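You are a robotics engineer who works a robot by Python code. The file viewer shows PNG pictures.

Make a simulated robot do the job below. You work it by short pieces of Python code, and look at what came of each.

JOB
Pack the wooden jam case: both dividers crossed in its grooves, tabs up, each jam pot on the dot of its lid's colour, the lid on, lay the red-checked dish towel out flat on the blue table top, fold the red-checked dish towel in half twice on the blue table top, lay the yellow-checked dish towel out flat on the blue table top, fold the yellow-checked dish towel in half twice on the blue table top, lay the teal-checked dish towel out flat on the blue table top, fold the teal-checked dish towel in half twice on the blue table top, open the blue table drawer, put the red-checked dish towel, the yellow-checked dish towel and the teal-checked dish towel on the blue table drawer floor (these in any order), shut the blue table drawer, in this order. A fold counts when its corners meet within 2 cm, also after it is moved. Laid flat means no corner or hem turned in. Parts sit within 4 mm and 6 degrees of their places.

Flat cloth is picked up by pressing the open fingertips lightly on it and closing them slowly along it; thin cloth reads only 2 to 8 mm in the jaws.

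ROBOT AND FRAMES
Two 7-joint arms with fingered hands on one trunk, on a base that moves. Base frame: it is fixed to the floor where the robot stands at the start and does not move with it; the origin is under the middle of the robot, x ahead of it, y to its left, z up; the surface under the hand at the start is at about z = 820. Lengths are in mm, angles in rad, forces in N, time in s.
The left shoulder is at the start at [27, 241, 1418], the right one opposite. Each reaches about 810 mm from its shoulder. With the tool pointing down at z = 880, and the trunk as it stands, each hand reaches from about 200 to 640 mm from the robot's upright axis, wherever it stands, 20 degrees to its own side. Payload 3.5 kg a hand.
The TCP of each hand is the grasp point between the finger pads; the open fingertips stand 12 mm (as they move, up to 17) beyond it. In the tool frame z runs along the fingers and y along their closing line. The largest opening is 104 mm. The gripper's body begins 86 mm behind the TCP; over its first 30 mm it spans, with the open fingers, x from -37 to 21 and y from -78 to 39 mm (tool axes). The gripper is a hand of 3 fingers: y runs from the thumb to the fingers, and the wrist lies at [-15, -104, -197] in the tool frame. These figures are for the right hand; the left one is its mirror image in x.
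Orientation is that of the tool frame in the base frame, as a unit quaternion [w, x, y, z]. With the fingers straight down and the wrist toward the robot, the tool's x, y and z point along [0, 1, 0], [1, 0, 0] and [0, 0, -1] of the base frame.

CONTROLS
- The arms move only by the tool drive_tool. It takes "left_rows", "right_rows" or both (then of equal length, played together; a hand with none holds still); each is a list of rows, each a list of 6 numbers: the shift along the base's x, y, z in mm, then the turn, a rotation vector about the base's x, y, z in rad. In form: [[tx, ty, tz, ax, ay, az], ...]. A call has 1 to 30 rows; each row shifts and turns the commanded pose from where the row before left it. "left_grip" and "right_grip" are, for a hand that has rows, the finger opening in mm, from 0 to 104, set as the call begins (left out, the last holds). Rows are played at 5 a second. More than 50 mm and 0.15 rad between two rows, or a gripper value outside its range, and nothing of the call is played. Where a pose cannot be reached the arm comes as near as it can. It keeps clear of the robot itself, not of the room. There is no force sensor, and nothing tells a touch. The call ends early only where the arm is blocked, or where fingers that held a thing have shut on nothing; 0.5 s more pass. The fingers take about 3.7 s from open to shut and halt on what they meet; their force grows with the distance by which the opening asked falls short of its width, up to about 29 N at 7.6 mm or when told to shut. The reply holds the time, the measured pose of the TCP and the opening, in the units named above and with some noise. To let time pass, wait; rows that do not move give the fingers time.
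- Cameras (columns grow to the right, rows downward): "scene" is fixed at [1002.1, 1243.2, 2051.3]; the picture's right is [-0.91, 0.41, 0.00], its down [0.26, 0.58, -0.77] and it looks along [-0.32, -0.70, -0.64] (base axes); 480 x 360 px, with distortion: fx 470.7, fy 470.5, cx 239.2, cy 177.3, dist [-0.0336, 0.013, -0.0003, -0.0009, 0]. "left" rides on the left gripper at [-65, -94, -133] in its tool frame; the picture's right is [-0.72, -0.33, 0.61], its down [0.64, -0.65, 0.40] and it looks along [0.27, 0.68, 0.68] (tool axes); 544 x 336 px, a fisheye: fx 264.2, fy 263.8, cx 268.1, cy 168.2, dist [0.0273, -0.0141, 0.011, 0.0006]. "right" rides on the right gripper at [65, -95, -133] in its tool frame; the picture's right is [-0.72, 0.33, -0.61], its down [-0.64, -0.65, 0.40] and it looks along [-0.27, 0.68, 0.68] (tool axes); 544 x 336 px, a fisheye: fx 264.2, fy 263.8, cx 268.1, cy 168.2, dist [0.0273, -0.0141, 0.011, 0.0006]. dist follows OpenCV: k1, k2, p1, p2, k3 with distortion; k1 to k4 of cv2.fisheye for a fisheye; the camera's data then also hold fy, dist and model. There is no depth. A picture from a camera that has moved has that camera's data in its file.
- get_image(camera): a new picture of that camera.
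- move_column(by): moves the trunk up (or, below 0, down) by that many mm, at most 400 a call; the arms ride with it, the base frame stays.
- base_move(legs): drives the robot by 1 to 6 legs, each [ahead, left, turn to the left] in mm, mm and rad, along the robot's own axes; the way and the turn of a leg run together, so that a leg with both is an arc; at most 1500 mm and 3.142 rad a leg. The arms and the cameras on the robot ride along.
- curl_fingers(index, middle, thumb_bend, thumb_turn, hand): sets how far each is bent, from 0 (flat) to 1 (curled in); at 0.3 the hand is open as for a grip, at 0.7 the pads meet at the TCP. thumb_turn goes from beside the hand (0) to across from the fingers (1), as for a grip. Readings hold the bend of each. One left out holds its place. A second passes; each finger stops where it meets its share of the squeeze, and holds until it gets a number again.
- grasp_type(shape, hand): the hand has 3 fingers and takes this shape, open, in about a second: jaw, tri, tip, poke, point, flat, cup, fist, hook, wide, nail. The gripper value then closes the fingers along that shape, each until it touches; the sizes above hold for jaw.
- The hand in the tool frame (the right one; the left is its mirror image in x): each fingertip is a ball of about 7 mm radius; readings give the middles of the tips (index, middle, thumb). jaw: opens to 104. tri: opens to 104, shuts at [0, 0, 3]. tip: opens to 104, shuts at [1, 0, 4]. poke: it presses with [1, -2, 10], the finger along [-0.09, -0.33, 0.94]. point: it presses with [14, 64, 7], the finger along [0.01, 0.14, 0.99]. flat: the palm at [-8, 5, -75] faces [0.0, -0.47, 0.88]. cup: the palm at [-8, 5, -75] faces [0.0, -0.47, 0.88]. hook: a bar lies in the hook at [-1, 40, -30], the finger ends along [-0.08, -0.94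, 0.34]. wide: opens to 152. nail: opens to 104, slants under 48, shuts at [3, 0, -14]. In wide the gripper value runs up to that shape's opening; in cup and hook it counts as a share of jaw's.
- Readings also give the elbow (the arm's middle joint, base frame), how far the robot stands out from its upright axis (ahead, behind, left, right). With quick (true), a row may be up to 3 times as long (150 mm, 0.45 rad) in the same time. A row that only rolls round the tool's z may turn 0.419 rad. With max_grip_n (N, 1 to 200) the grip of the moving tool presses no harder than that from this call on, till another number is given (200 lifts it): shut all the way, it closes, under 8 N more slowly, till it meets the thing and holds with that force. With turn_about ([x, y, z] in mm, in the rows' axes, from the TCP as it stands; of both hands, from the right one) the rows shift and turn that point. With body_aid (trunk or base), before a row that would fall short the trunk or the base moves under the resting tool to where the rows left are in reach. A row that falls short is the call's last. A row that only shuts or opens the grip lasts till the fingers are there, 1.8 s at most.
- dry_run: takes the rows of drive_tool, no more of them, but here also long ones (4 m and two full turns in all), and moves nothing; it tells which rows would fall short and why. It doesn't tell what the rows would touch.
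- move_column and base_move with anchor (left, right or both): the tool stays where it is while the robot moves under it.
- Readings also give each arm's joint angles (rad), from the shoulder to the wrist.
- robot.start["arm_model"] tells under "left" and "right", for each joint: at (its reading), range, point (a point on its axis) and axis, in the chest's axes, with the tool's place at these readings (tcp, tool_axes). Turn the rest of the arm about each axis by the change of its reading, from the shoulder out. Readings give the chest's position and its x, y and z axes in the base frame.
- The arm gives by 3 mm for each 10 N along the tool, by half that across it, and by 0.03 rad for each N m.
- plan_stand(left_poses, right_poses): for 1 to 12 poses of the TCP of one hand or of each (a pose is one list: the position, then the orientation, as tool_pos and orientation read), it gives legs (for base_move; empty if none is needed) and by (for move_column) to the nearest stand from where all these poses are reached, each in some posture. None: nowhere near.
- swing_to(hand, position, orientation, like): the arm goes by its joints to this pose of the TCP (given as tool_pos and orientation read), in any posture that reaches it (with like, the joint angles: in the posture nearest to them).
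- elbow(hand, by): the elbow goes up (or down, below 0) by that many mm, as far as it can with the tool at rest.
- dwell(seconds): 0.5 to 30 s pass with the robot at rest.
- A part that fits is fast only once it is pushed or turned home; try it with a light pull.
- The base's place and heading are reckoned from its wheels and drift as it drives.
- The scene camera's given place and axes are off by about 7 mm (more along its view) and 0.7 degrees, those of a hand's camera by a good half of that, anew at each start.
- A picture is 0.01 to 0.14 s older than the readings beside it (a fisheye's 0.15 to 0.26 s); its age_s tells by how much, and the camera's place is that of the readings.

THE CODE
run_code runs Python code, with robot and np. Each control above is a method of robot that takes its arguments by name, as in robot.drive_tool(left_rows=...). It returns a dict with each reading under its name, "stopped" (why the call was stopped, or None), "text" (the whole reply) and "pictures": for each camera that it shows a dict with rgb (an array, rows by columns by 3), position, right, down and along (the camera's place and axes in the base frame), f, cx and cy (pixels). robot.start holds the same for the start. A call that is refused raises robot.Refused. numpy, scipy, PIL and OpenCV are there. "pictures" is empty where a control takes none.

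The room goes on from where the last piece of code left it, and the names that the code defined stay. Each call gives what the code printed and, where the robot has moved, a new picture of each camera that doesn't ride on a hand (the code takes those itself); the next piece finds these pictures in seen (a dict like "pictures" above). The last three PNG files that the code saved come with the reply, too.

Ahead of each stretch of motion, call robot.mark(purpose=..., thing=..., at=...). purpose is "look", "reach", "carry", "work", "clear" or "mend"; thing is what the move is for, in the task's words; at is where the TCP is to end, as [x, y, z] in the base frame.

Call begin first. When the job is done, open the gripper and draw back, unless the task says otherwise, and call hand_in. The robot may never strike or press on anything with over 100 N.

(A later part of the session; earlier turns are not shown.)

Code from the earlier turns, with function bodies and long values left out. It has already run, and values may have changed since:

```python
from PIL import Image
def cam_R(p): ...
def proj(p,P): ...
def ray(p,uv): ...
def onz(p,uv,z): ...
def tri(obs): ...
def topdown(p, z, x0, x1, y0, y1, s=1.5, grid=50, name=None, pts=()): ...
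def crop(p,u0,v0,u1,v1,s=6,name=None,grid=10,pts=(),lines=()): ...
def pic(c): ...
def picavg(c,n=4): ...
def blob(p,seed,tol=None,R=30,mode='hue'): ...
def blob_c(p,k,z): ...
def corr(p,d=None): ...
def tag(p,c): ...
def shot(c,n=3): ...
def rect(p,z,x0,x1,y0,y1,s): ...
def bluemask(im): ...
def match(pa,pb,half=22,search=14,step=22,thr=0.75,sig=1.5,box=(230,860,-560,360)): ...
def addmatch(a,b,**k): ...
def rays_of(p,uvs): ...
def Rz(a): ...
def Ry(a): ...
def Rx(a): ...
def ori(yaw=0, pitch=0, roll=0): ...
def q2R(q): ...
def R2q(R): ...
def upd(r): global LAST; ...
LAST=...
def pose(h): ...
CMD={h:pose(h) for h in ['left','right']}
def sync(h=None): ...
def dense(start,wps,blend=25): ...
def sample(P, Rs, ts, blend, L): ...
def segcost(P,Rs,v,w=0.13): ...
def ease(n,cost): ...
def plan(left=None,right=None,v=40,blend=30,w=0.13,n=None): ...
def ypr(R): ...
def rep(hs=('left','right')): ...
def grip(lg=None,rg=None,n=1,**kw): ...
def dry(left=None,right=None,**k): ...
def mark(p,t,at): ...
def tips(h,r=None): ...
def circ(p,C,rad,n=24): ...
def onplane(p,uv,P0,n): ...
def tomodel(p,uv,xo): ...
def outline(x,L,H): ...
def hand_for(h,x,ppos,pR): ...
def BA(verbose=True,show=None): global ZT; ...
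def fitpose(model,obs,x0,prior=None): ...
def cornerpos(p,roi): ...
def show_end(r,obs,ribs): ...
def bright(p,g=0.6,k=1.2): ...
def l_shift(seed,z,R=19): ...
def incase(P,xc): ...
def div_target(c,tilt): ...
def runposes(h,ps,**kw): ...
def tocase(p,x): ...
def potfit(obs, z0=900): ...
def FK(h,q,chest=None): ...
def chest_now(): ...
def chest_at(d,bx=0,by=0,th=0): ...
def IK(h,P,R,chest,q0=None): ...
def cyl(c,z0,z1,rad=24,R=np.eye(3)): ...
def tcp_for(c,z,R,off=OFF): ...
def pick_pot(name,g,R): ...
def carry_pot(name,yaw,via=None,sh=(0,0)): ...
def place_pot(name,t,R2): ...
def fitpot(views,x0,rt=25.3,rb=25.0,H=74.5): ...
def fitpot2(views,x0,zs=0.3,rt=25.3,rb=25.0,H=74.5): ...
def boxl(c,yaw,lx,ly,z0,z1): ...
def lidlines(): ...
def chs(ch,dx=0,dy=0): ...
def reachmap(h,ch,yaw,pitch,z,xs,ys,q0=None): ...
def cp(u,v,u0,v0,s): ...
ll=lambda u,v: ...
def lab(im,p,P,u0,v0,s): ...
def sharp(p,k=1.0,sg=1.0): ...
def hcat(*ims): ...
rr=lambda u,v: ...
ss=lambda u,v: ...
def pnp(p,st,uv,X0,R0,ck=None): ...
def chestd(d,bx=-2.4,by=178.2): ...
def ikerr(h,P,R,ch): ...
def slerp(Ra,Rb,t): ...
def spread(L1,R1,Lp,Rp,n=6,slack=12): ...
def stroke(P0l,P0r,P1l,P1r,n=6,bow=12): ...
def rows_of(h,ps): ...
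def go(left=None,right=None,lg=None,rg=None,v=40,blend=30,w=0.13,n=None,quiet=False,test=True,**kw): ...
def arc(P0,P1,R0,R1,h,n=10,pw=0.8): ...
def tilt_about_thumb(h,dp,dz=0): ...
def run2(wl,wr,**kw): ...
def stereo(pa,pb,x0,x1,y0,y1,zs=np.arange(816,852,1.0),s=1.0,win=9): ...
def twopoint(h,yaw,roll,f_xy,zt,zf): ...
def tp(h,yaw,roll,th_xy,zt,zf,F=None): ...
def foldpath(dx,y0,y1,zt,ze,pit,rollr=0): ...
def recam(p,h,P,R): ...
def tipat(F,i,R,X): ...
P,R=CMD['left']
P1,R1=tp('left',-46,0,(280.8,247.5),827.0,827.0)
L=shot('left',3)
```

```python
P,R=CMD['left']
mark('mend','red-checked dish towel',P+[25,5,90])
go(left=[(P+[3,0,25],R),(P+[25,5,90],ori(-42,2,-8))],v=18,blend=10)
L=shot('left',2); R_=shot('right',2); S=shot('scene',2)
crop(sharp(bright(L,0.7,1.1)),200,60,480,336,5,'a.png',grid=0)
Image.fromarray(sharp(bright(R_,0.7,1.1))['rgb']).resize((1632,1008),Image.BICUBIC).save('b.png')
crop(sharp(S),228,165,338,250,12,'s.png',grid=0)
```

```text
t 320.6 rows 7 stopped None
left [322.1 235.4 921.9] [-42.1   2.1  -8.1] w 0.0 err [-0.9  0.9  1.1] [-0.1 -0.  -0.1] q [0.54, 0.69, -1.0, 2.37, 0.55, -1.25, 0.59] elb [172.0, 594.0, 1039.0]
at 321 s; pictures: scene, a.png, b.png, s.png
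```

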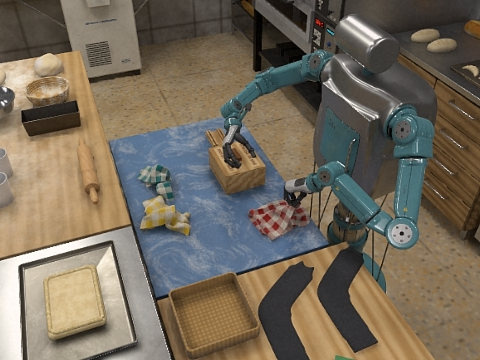

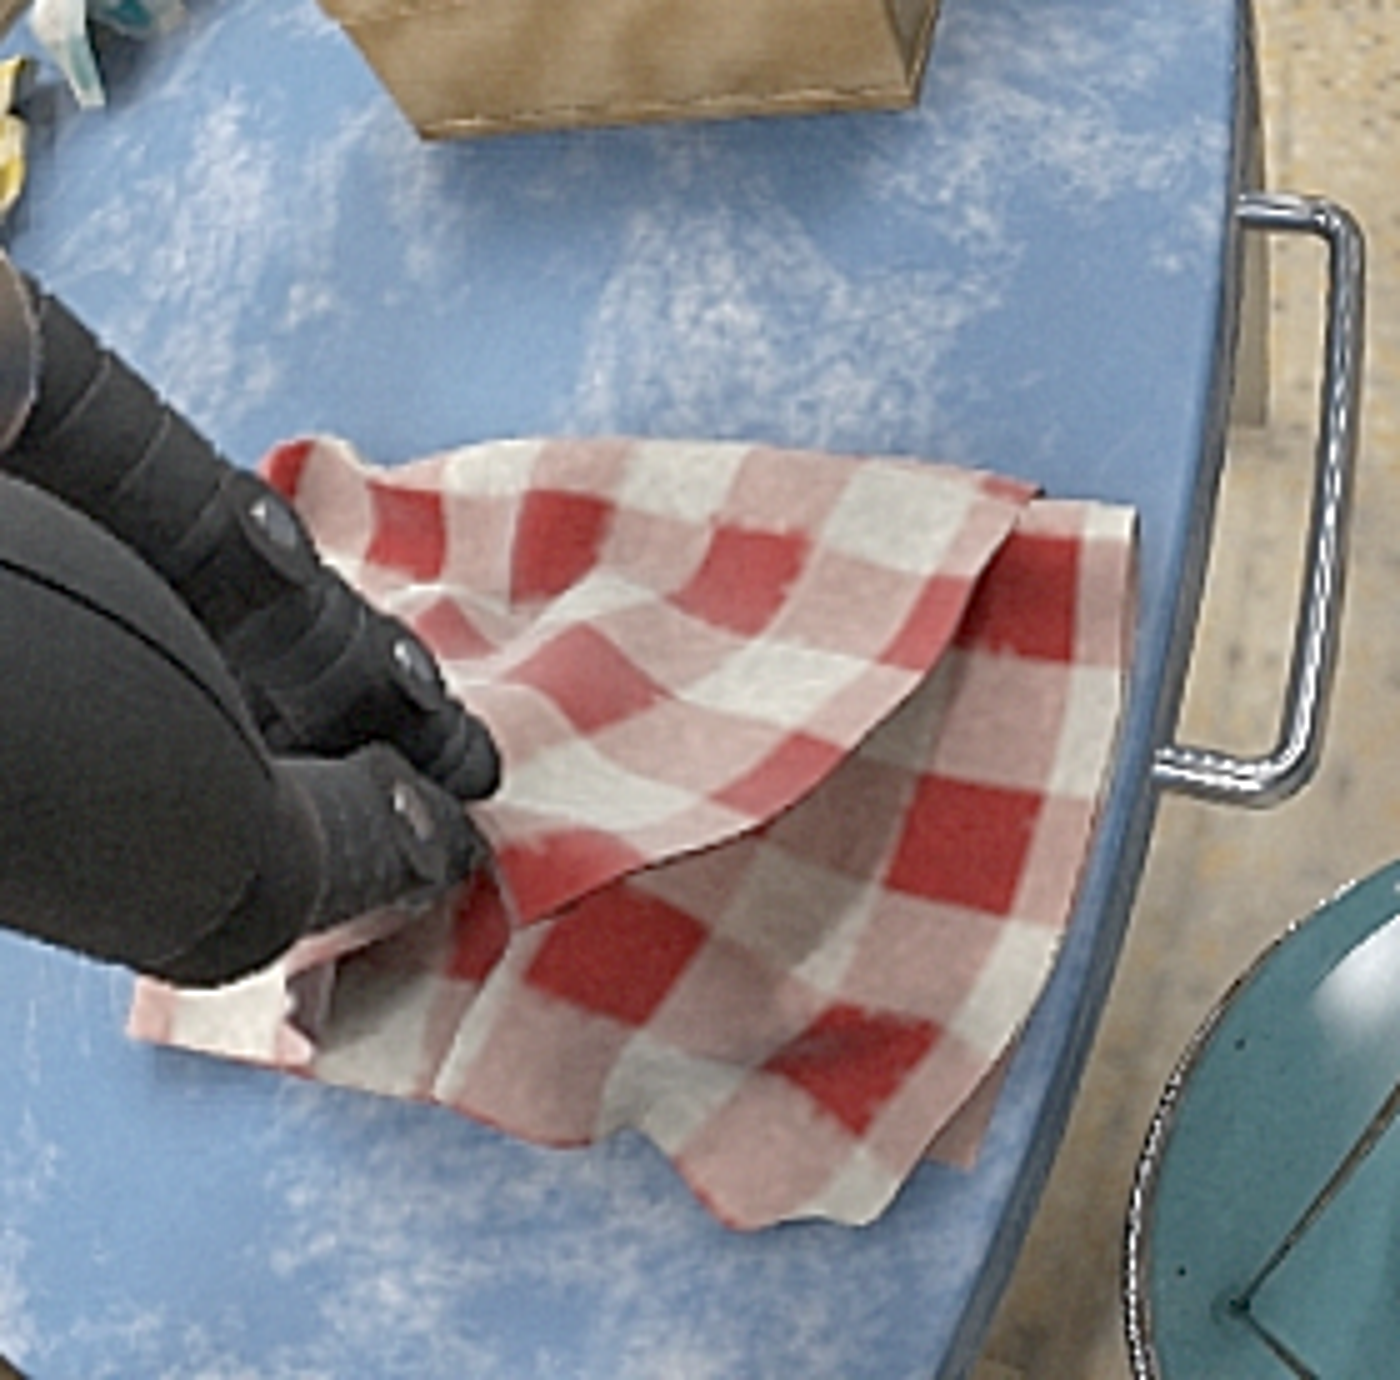

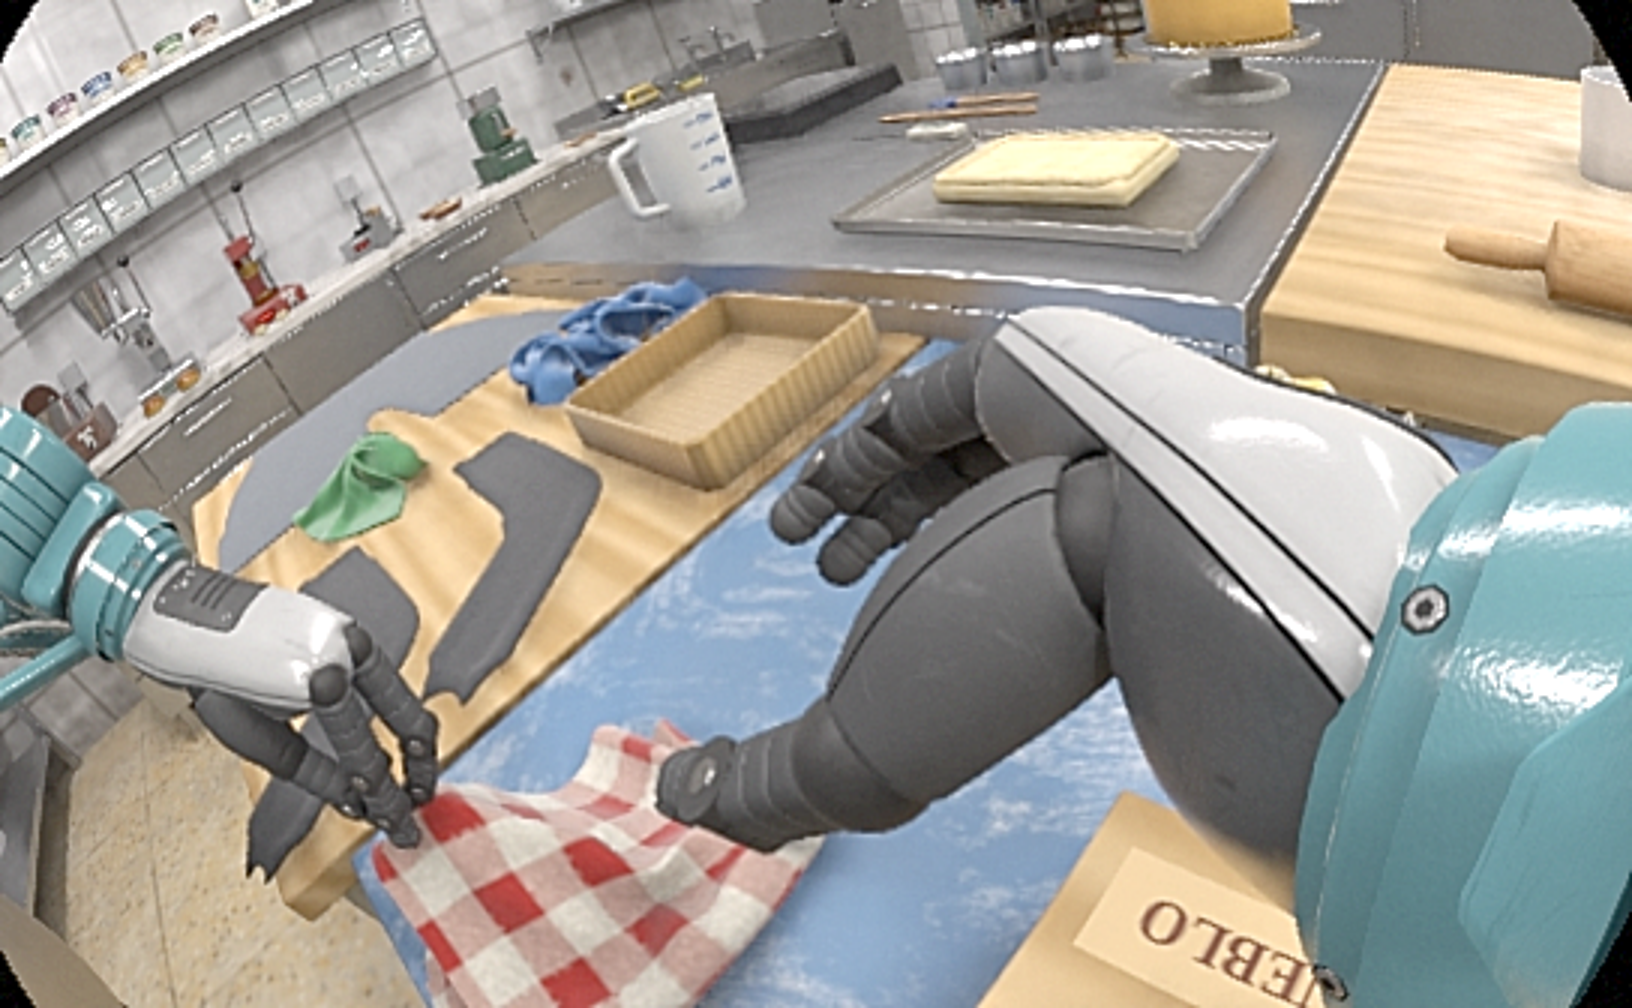

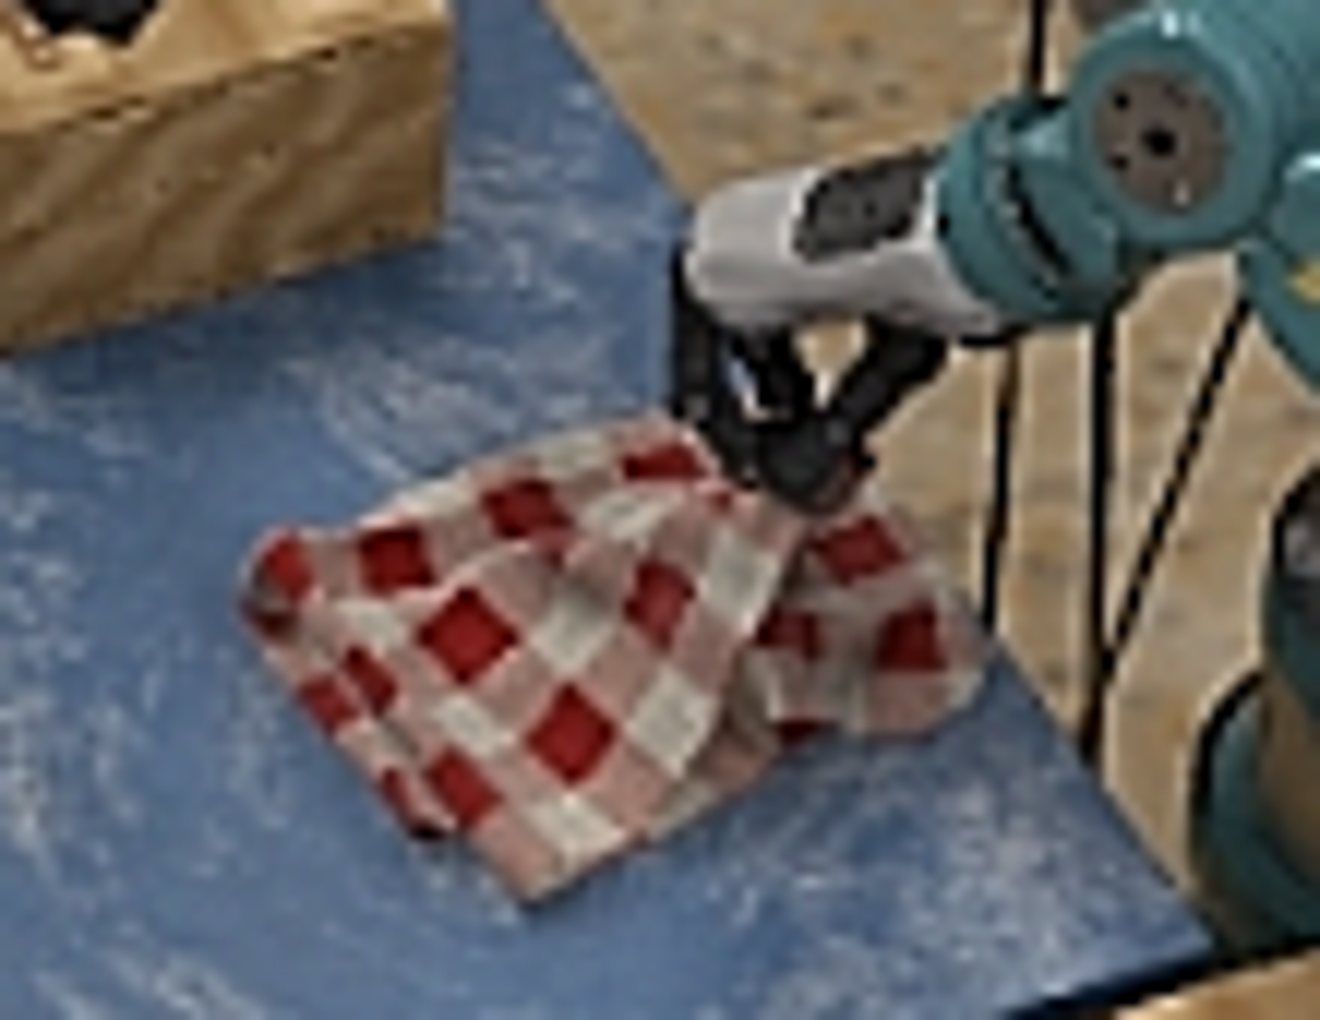

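```python
PH=np.array([470,280,1265.])
mark('mend','red-checked dish towel',PH)
go(left=[(np.array([380,245,1060.]),ori(-32,2,-30)),(PH,ori(-20,0,-60))],v=30,lg=0,max_grip_n=26)
upd(robot.dwell(seconds=0.5))
L=shot('left',1); R_=shot('right',1); S=shot('scene',1)
Image.fromarray(sharp(bright(L,0.7,1.1))['rgb']).resize((1632,1008),Image.BICUBIC).save('a.png')
Image.fromarray(sharp(bright(R_,0.7,1.1))['rgb']).resize((1632,1008),Image.BICUBIC).save('b.png')
crop(sharp(S),200,80,360,260,7,'s.png',grid=0)
```

```text
t 324.0 rows 14 stopped None
left [ 469.5  280.3 1266. ] [-20.1   0.2 -59.8] w 0.0 err [-0.5  0.3  1. ] [ 0.1 -0.2 -0.1] q [1.1, 0.63, -0.38, 1.83, 1.63, -1.34, 0.93] elb [275.0, 591.0, 1146.0]
at 325 s; pictures: scene, a.png, b.png, s.png
```

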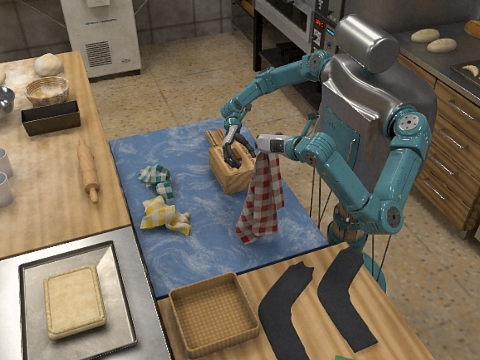

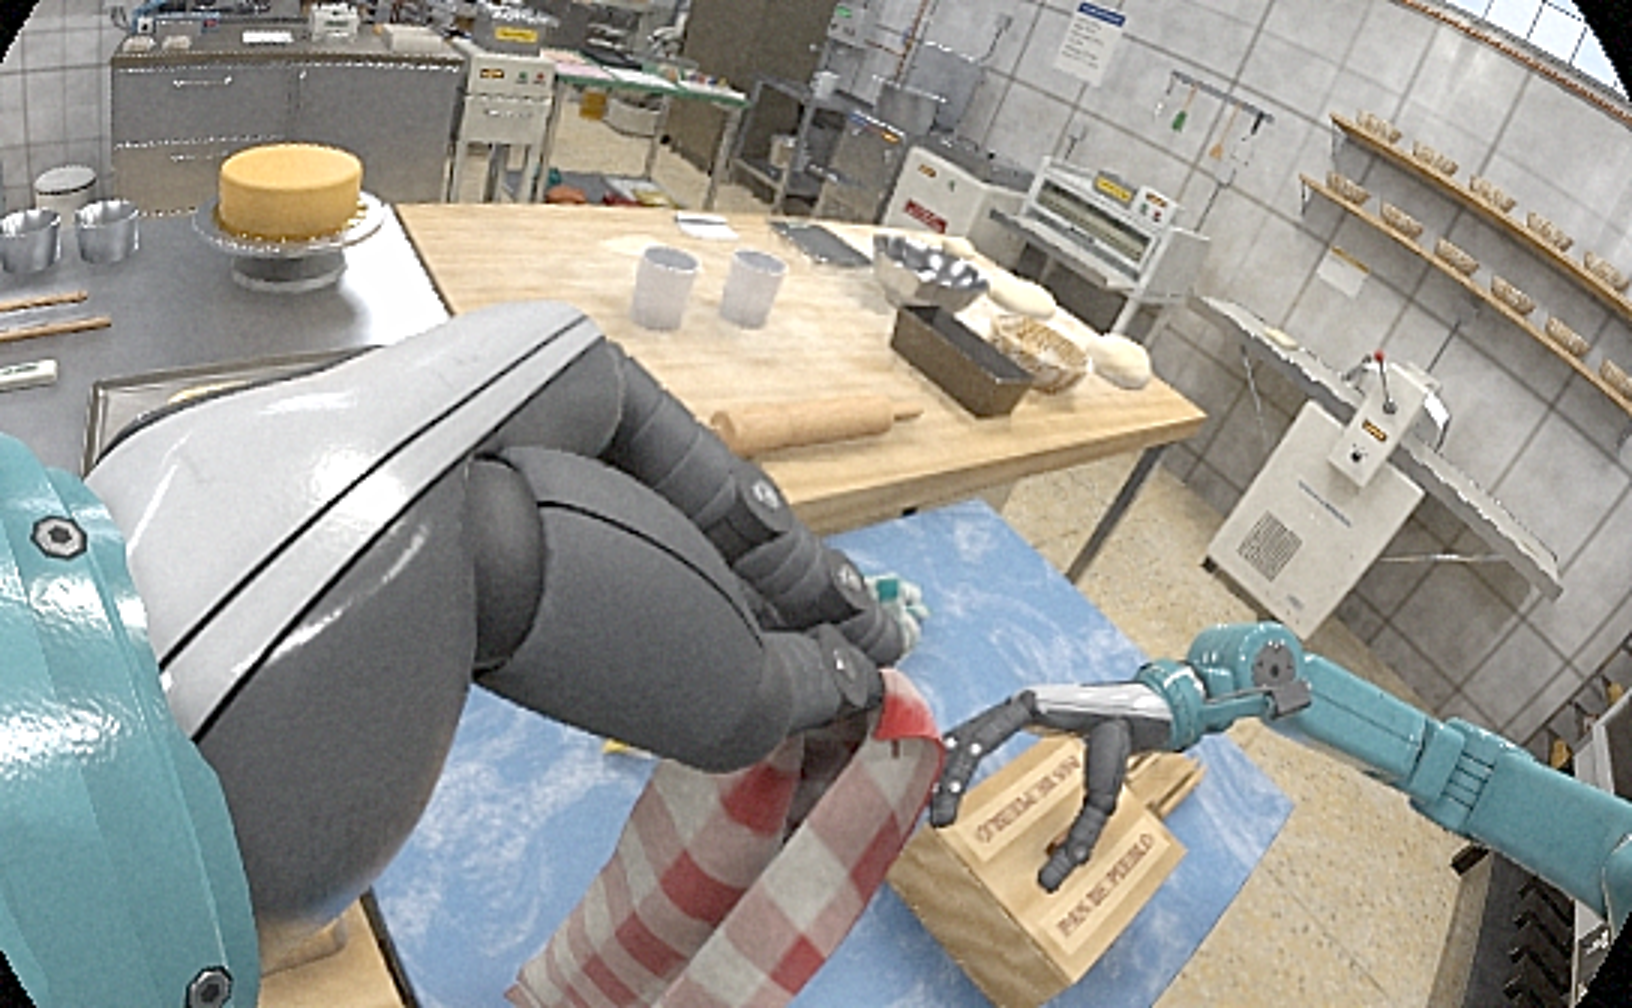

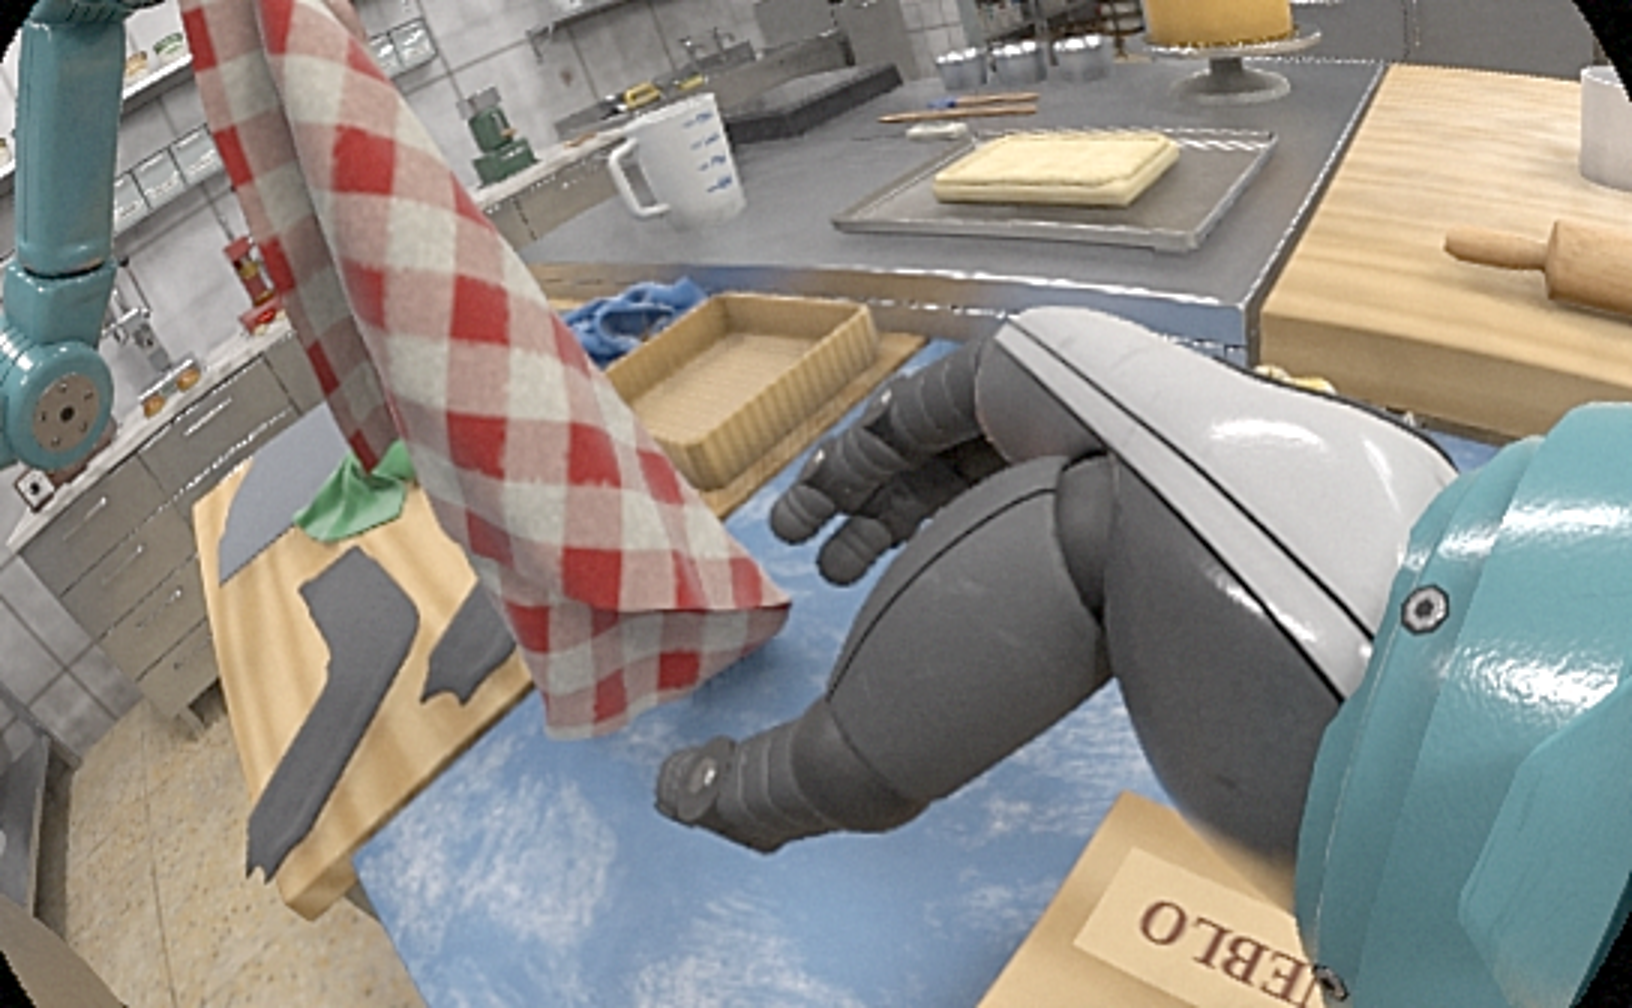

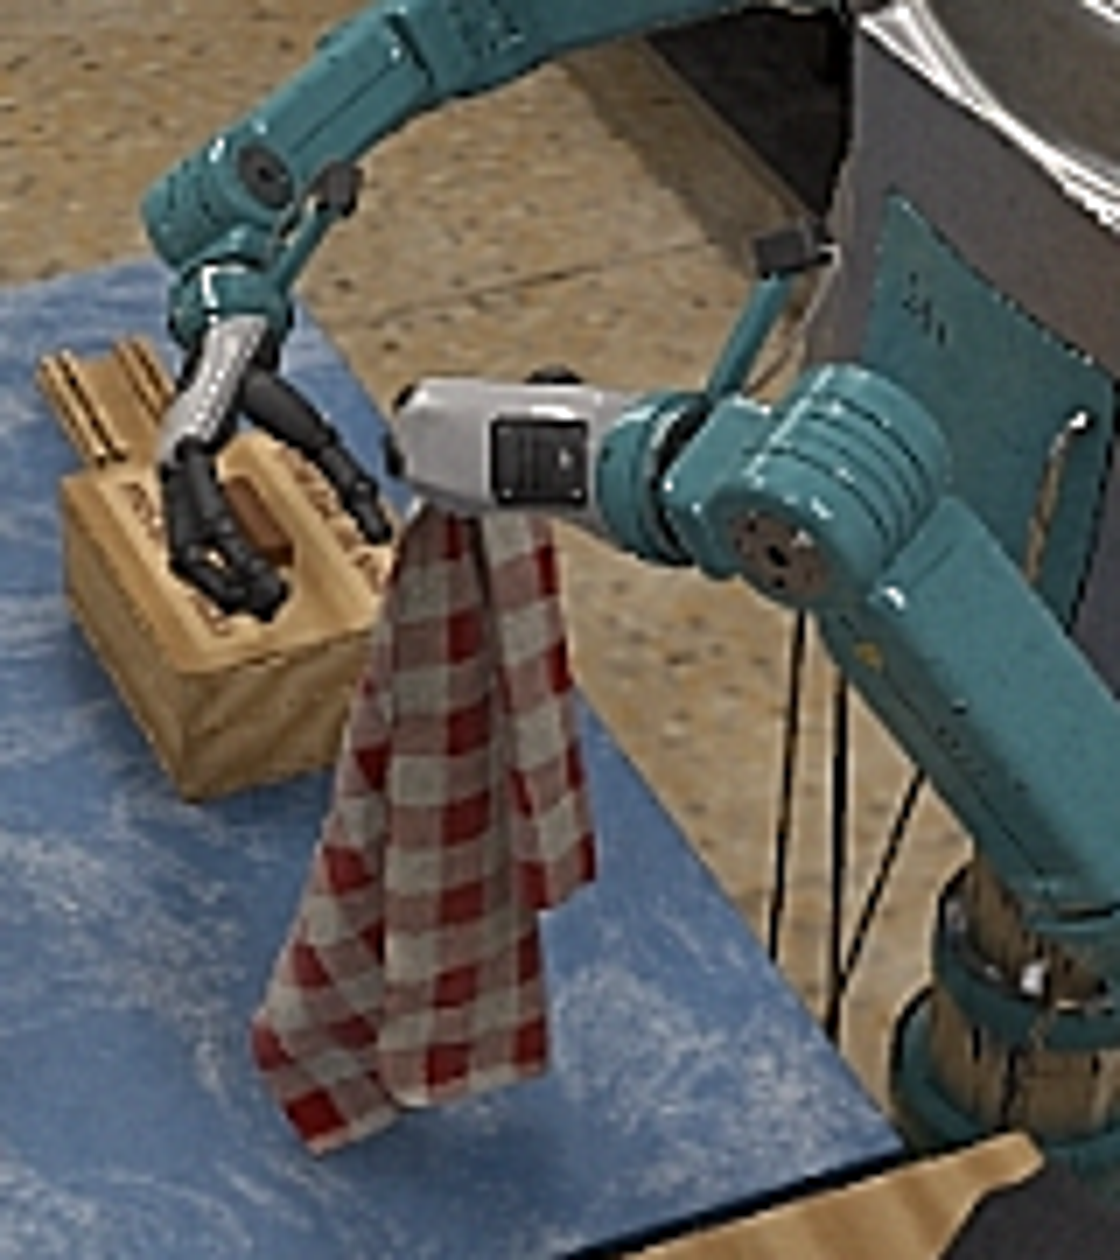

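```python
R_=shot('right',2); S=shot('scene',3)
crop(sharp(bright(R_,0.7,1.1)),70,70,170,180,10,'b.png',grid=10)
crop(sharp(S),260,165,300,220,20,'s.png',grid=10)
print(tri([(R_,(370/3-.5,473/3-.5)),(S,cp(595,880,200,80,7))]), LAST['t'])
```

```text
(array([ 417.2,  324.7, 1019.1]), [[0.5, -0.1], [0.2, -0.1]]) 324.6
at 329 s; pictures: b.png, s.png
```

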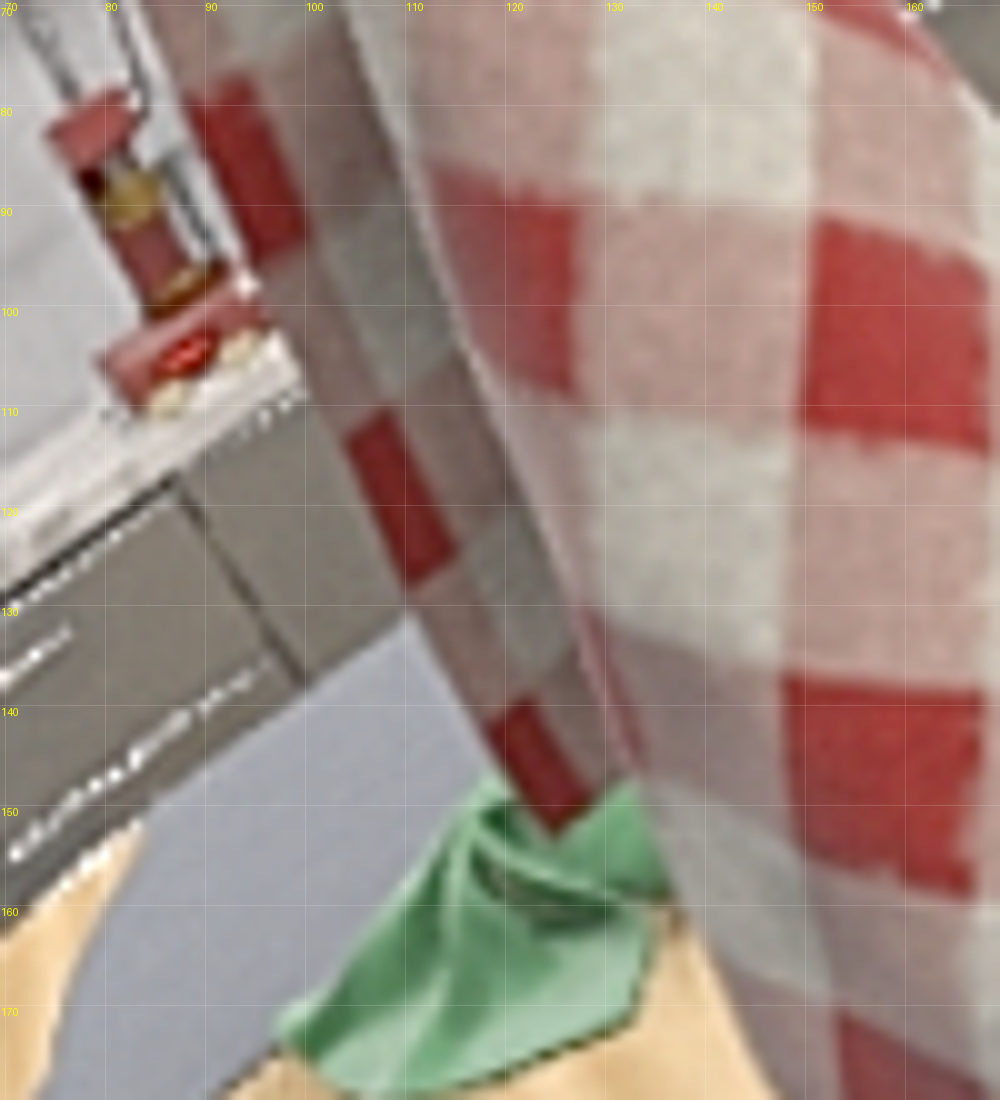

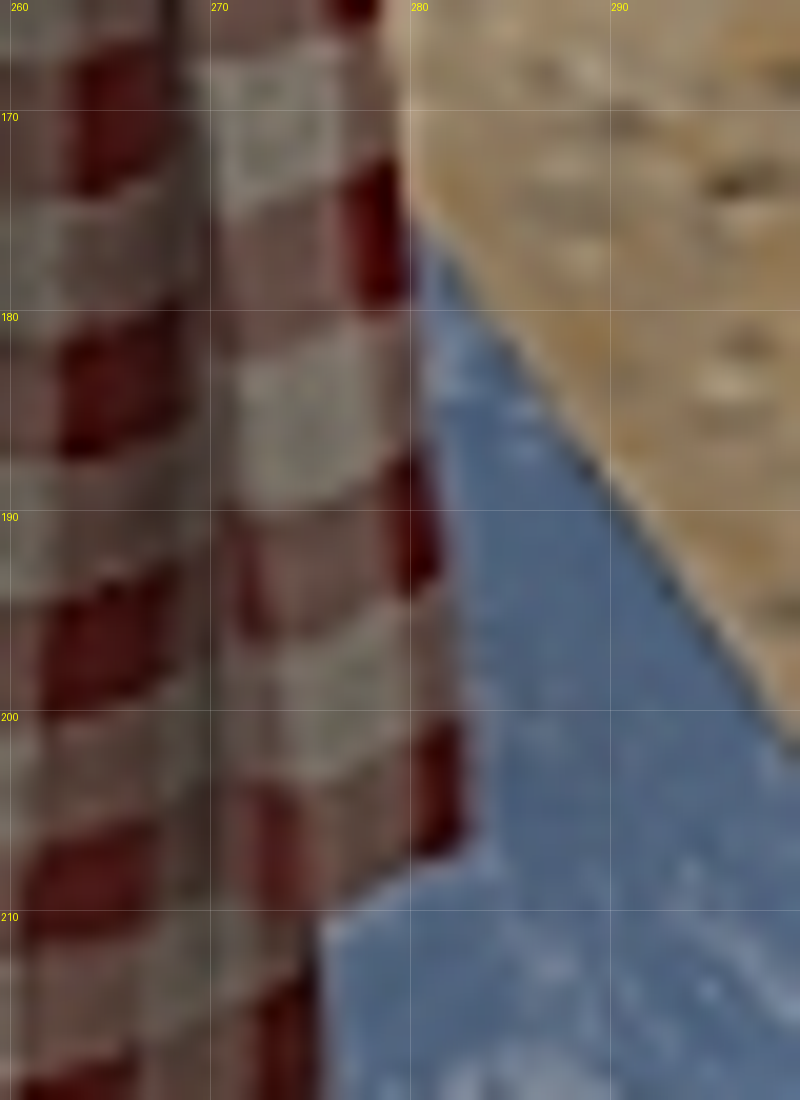

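```python
ch=chest_now()
for yw,rl in ((45,-55),(40,-60),(50,-45),(35,-45)): print(yw,rl,ikerr('left',(510,280,1265),ori(yw,0,rl),ch))
for P in ((400,150,1035),(450,260,1035)):
    for yw in (-25,-10): print(P,yw,ikerr('right',P,ori(yw,0,72),ch))
dry(left=[(np.array([510,280,1265.]),ori(42,0,-55))],right=[(np.array([410,140,1035.]),ori(-15,0,72))],v=20,w=0.1)
```

```text
45 -55 0
40 -60 0
50 -45 0
35 -45 0
(400, 150, 1035) -25 0
(400, 150, 1035) -10 0
(450, 260, 1035) -25 0
(450, 260, 1035) -10 0
13 every row is in reach
left fingertips at the last pose, as now bent (base frame): [[513.0, 276.0, 1269.0], [503.0, 282.0, 1256.0], [506.0, 277.0, 1263.0]]
right fingertips at the last pose, as now bent (base frame): [[446.0, 135.0, 1040.0], [445.0, 130.0, 1024.0], [373.0, 152.0, 1034.0]]
at 329 s; pictures: scene
```

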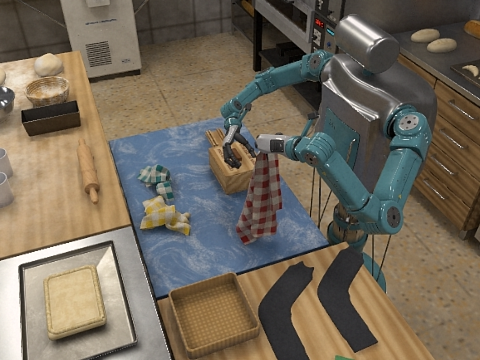

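```python
mark('reach','red-checked dish towel',[410,140,1035])
go(left=[(np.array([510,280,1262.]),ori(42,0,-55))],right=[(np.array([410,140,1035.]),ori(-15,0,72))],v=20,w=0.1,rg=50)
upd(robot.dwell(seconds=1.0))
R_=shot('right',1); S=shot('scene',1)
Image.fromarray(sharp(bright(R_,0.7,1.1))['rgb']).resize((1632,1008),Image.BICUBIC).save('b.png')
crop(sharp(S),200,80,360,260,7,'s.png',grid=0)
```

```text
t 332.4 rows 13 stopped None
left [ 508.3  280.5 1262.9] [ 42.1   0.1 -54.8] w 0.0 err [-1.7  0.5  0.9] [0.2 0.  0.1] q [1.33, 0.52, -0.76, 2.26, 0.56, -1.88, 2.13] elb [313.0, 553.0, 1187.0]
right [ 408.8  139.2 1035.6] [-14.9   0.2  72. ] w 50.0 err [-1.2 -0.8  0.6] [-0.1 -0.2  0.1] q [0.02, 0.49, -0.47, 2.37, 0.27, -0.71, 1.54] elb [60.0, -191.0, 983.0]
at 334 s; pictures: scene, b.png, s.png
```

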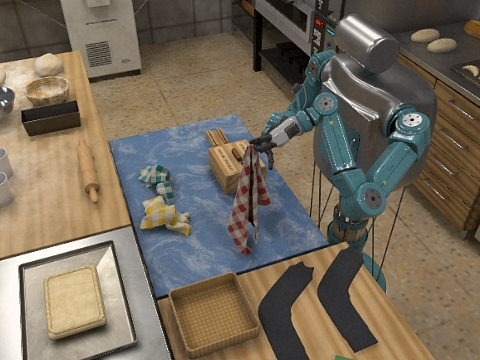

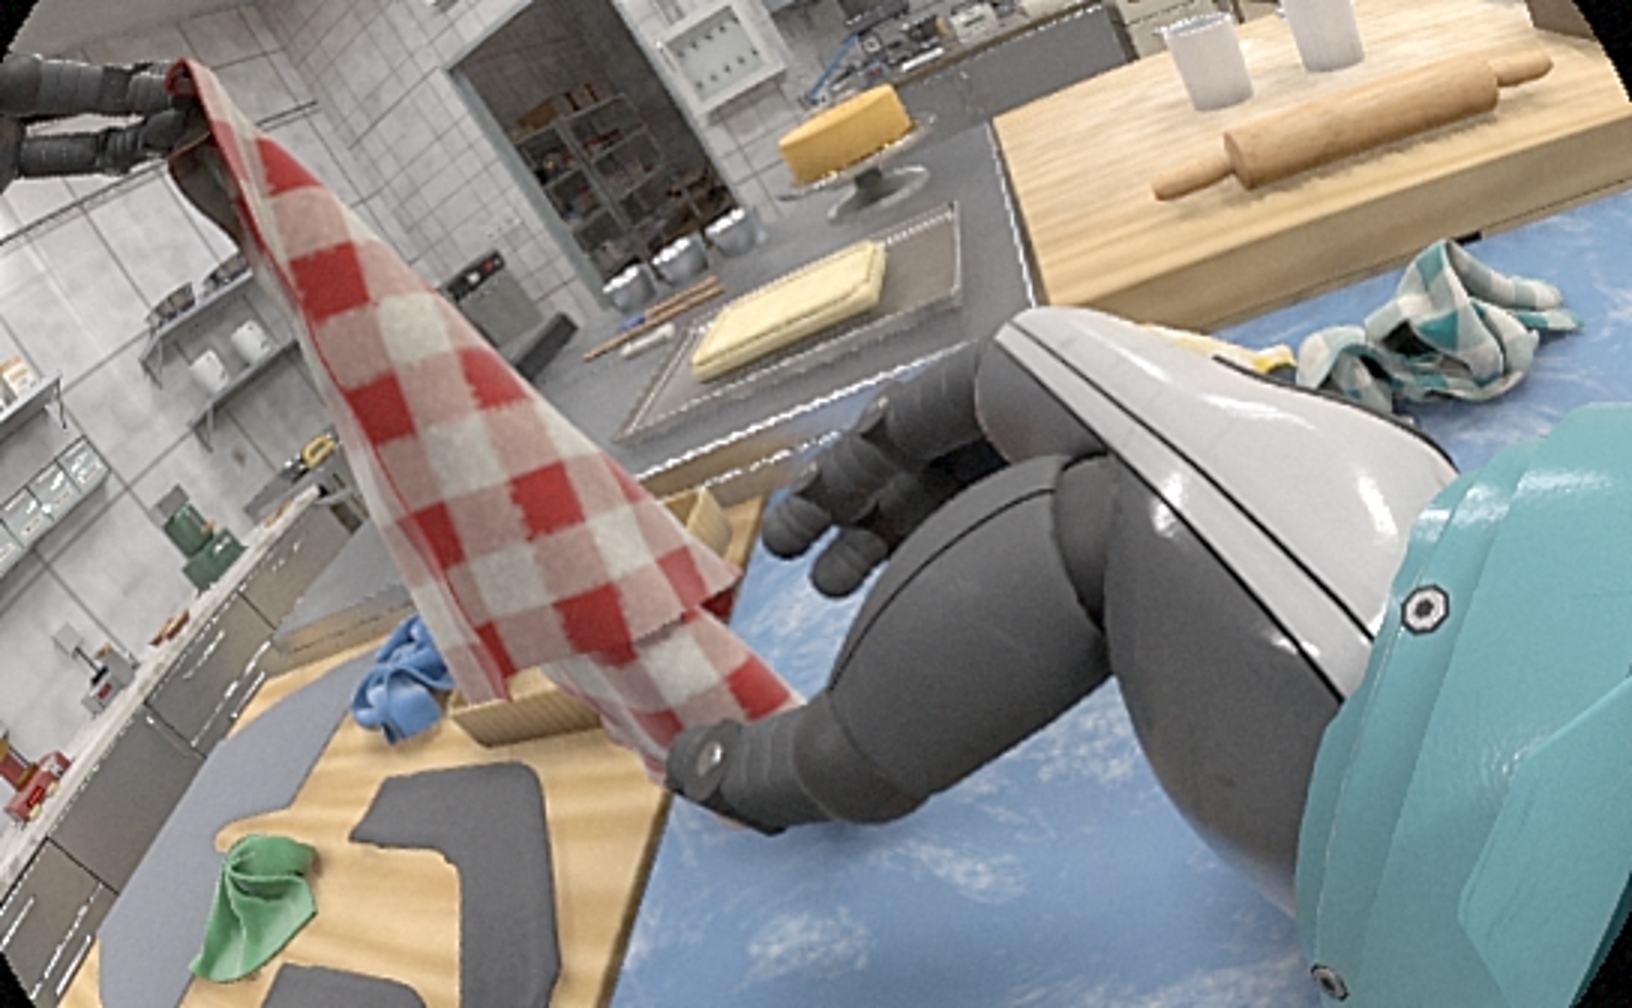

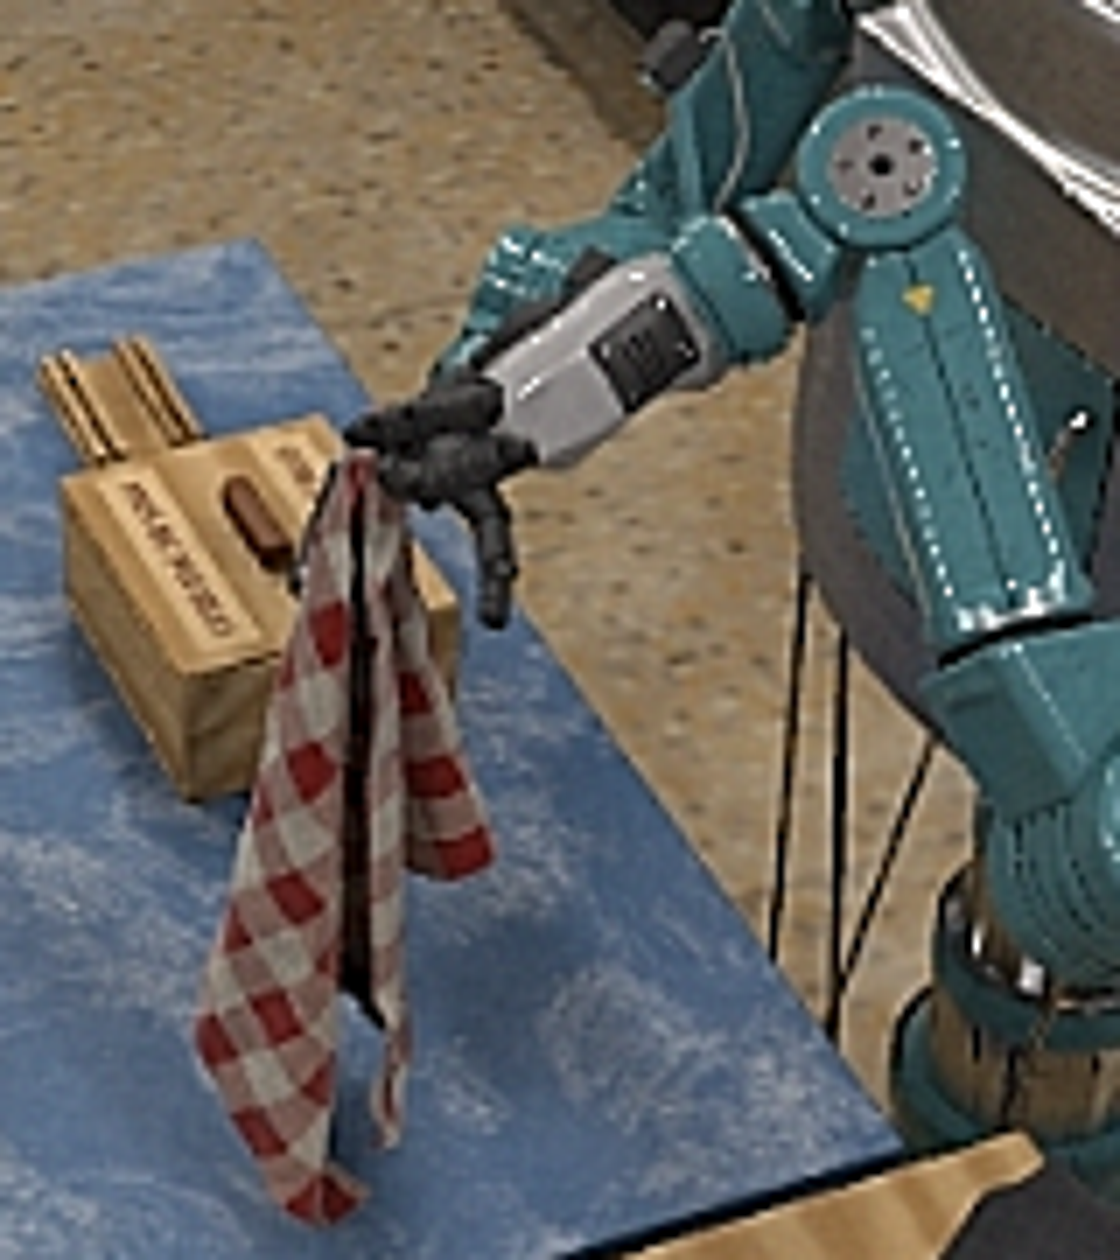

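```python
R_=shot('right',1); S=shot('scene',2)
crop(sharp(bright(R_,0.7,1.1)),100,130,230,250,10,'b.png',grid=10)
crop(sharp(S),240,160,285,220,20,'s.png',grid=10)
```

```text
at 334 s; pictures: b.png, s.png
```

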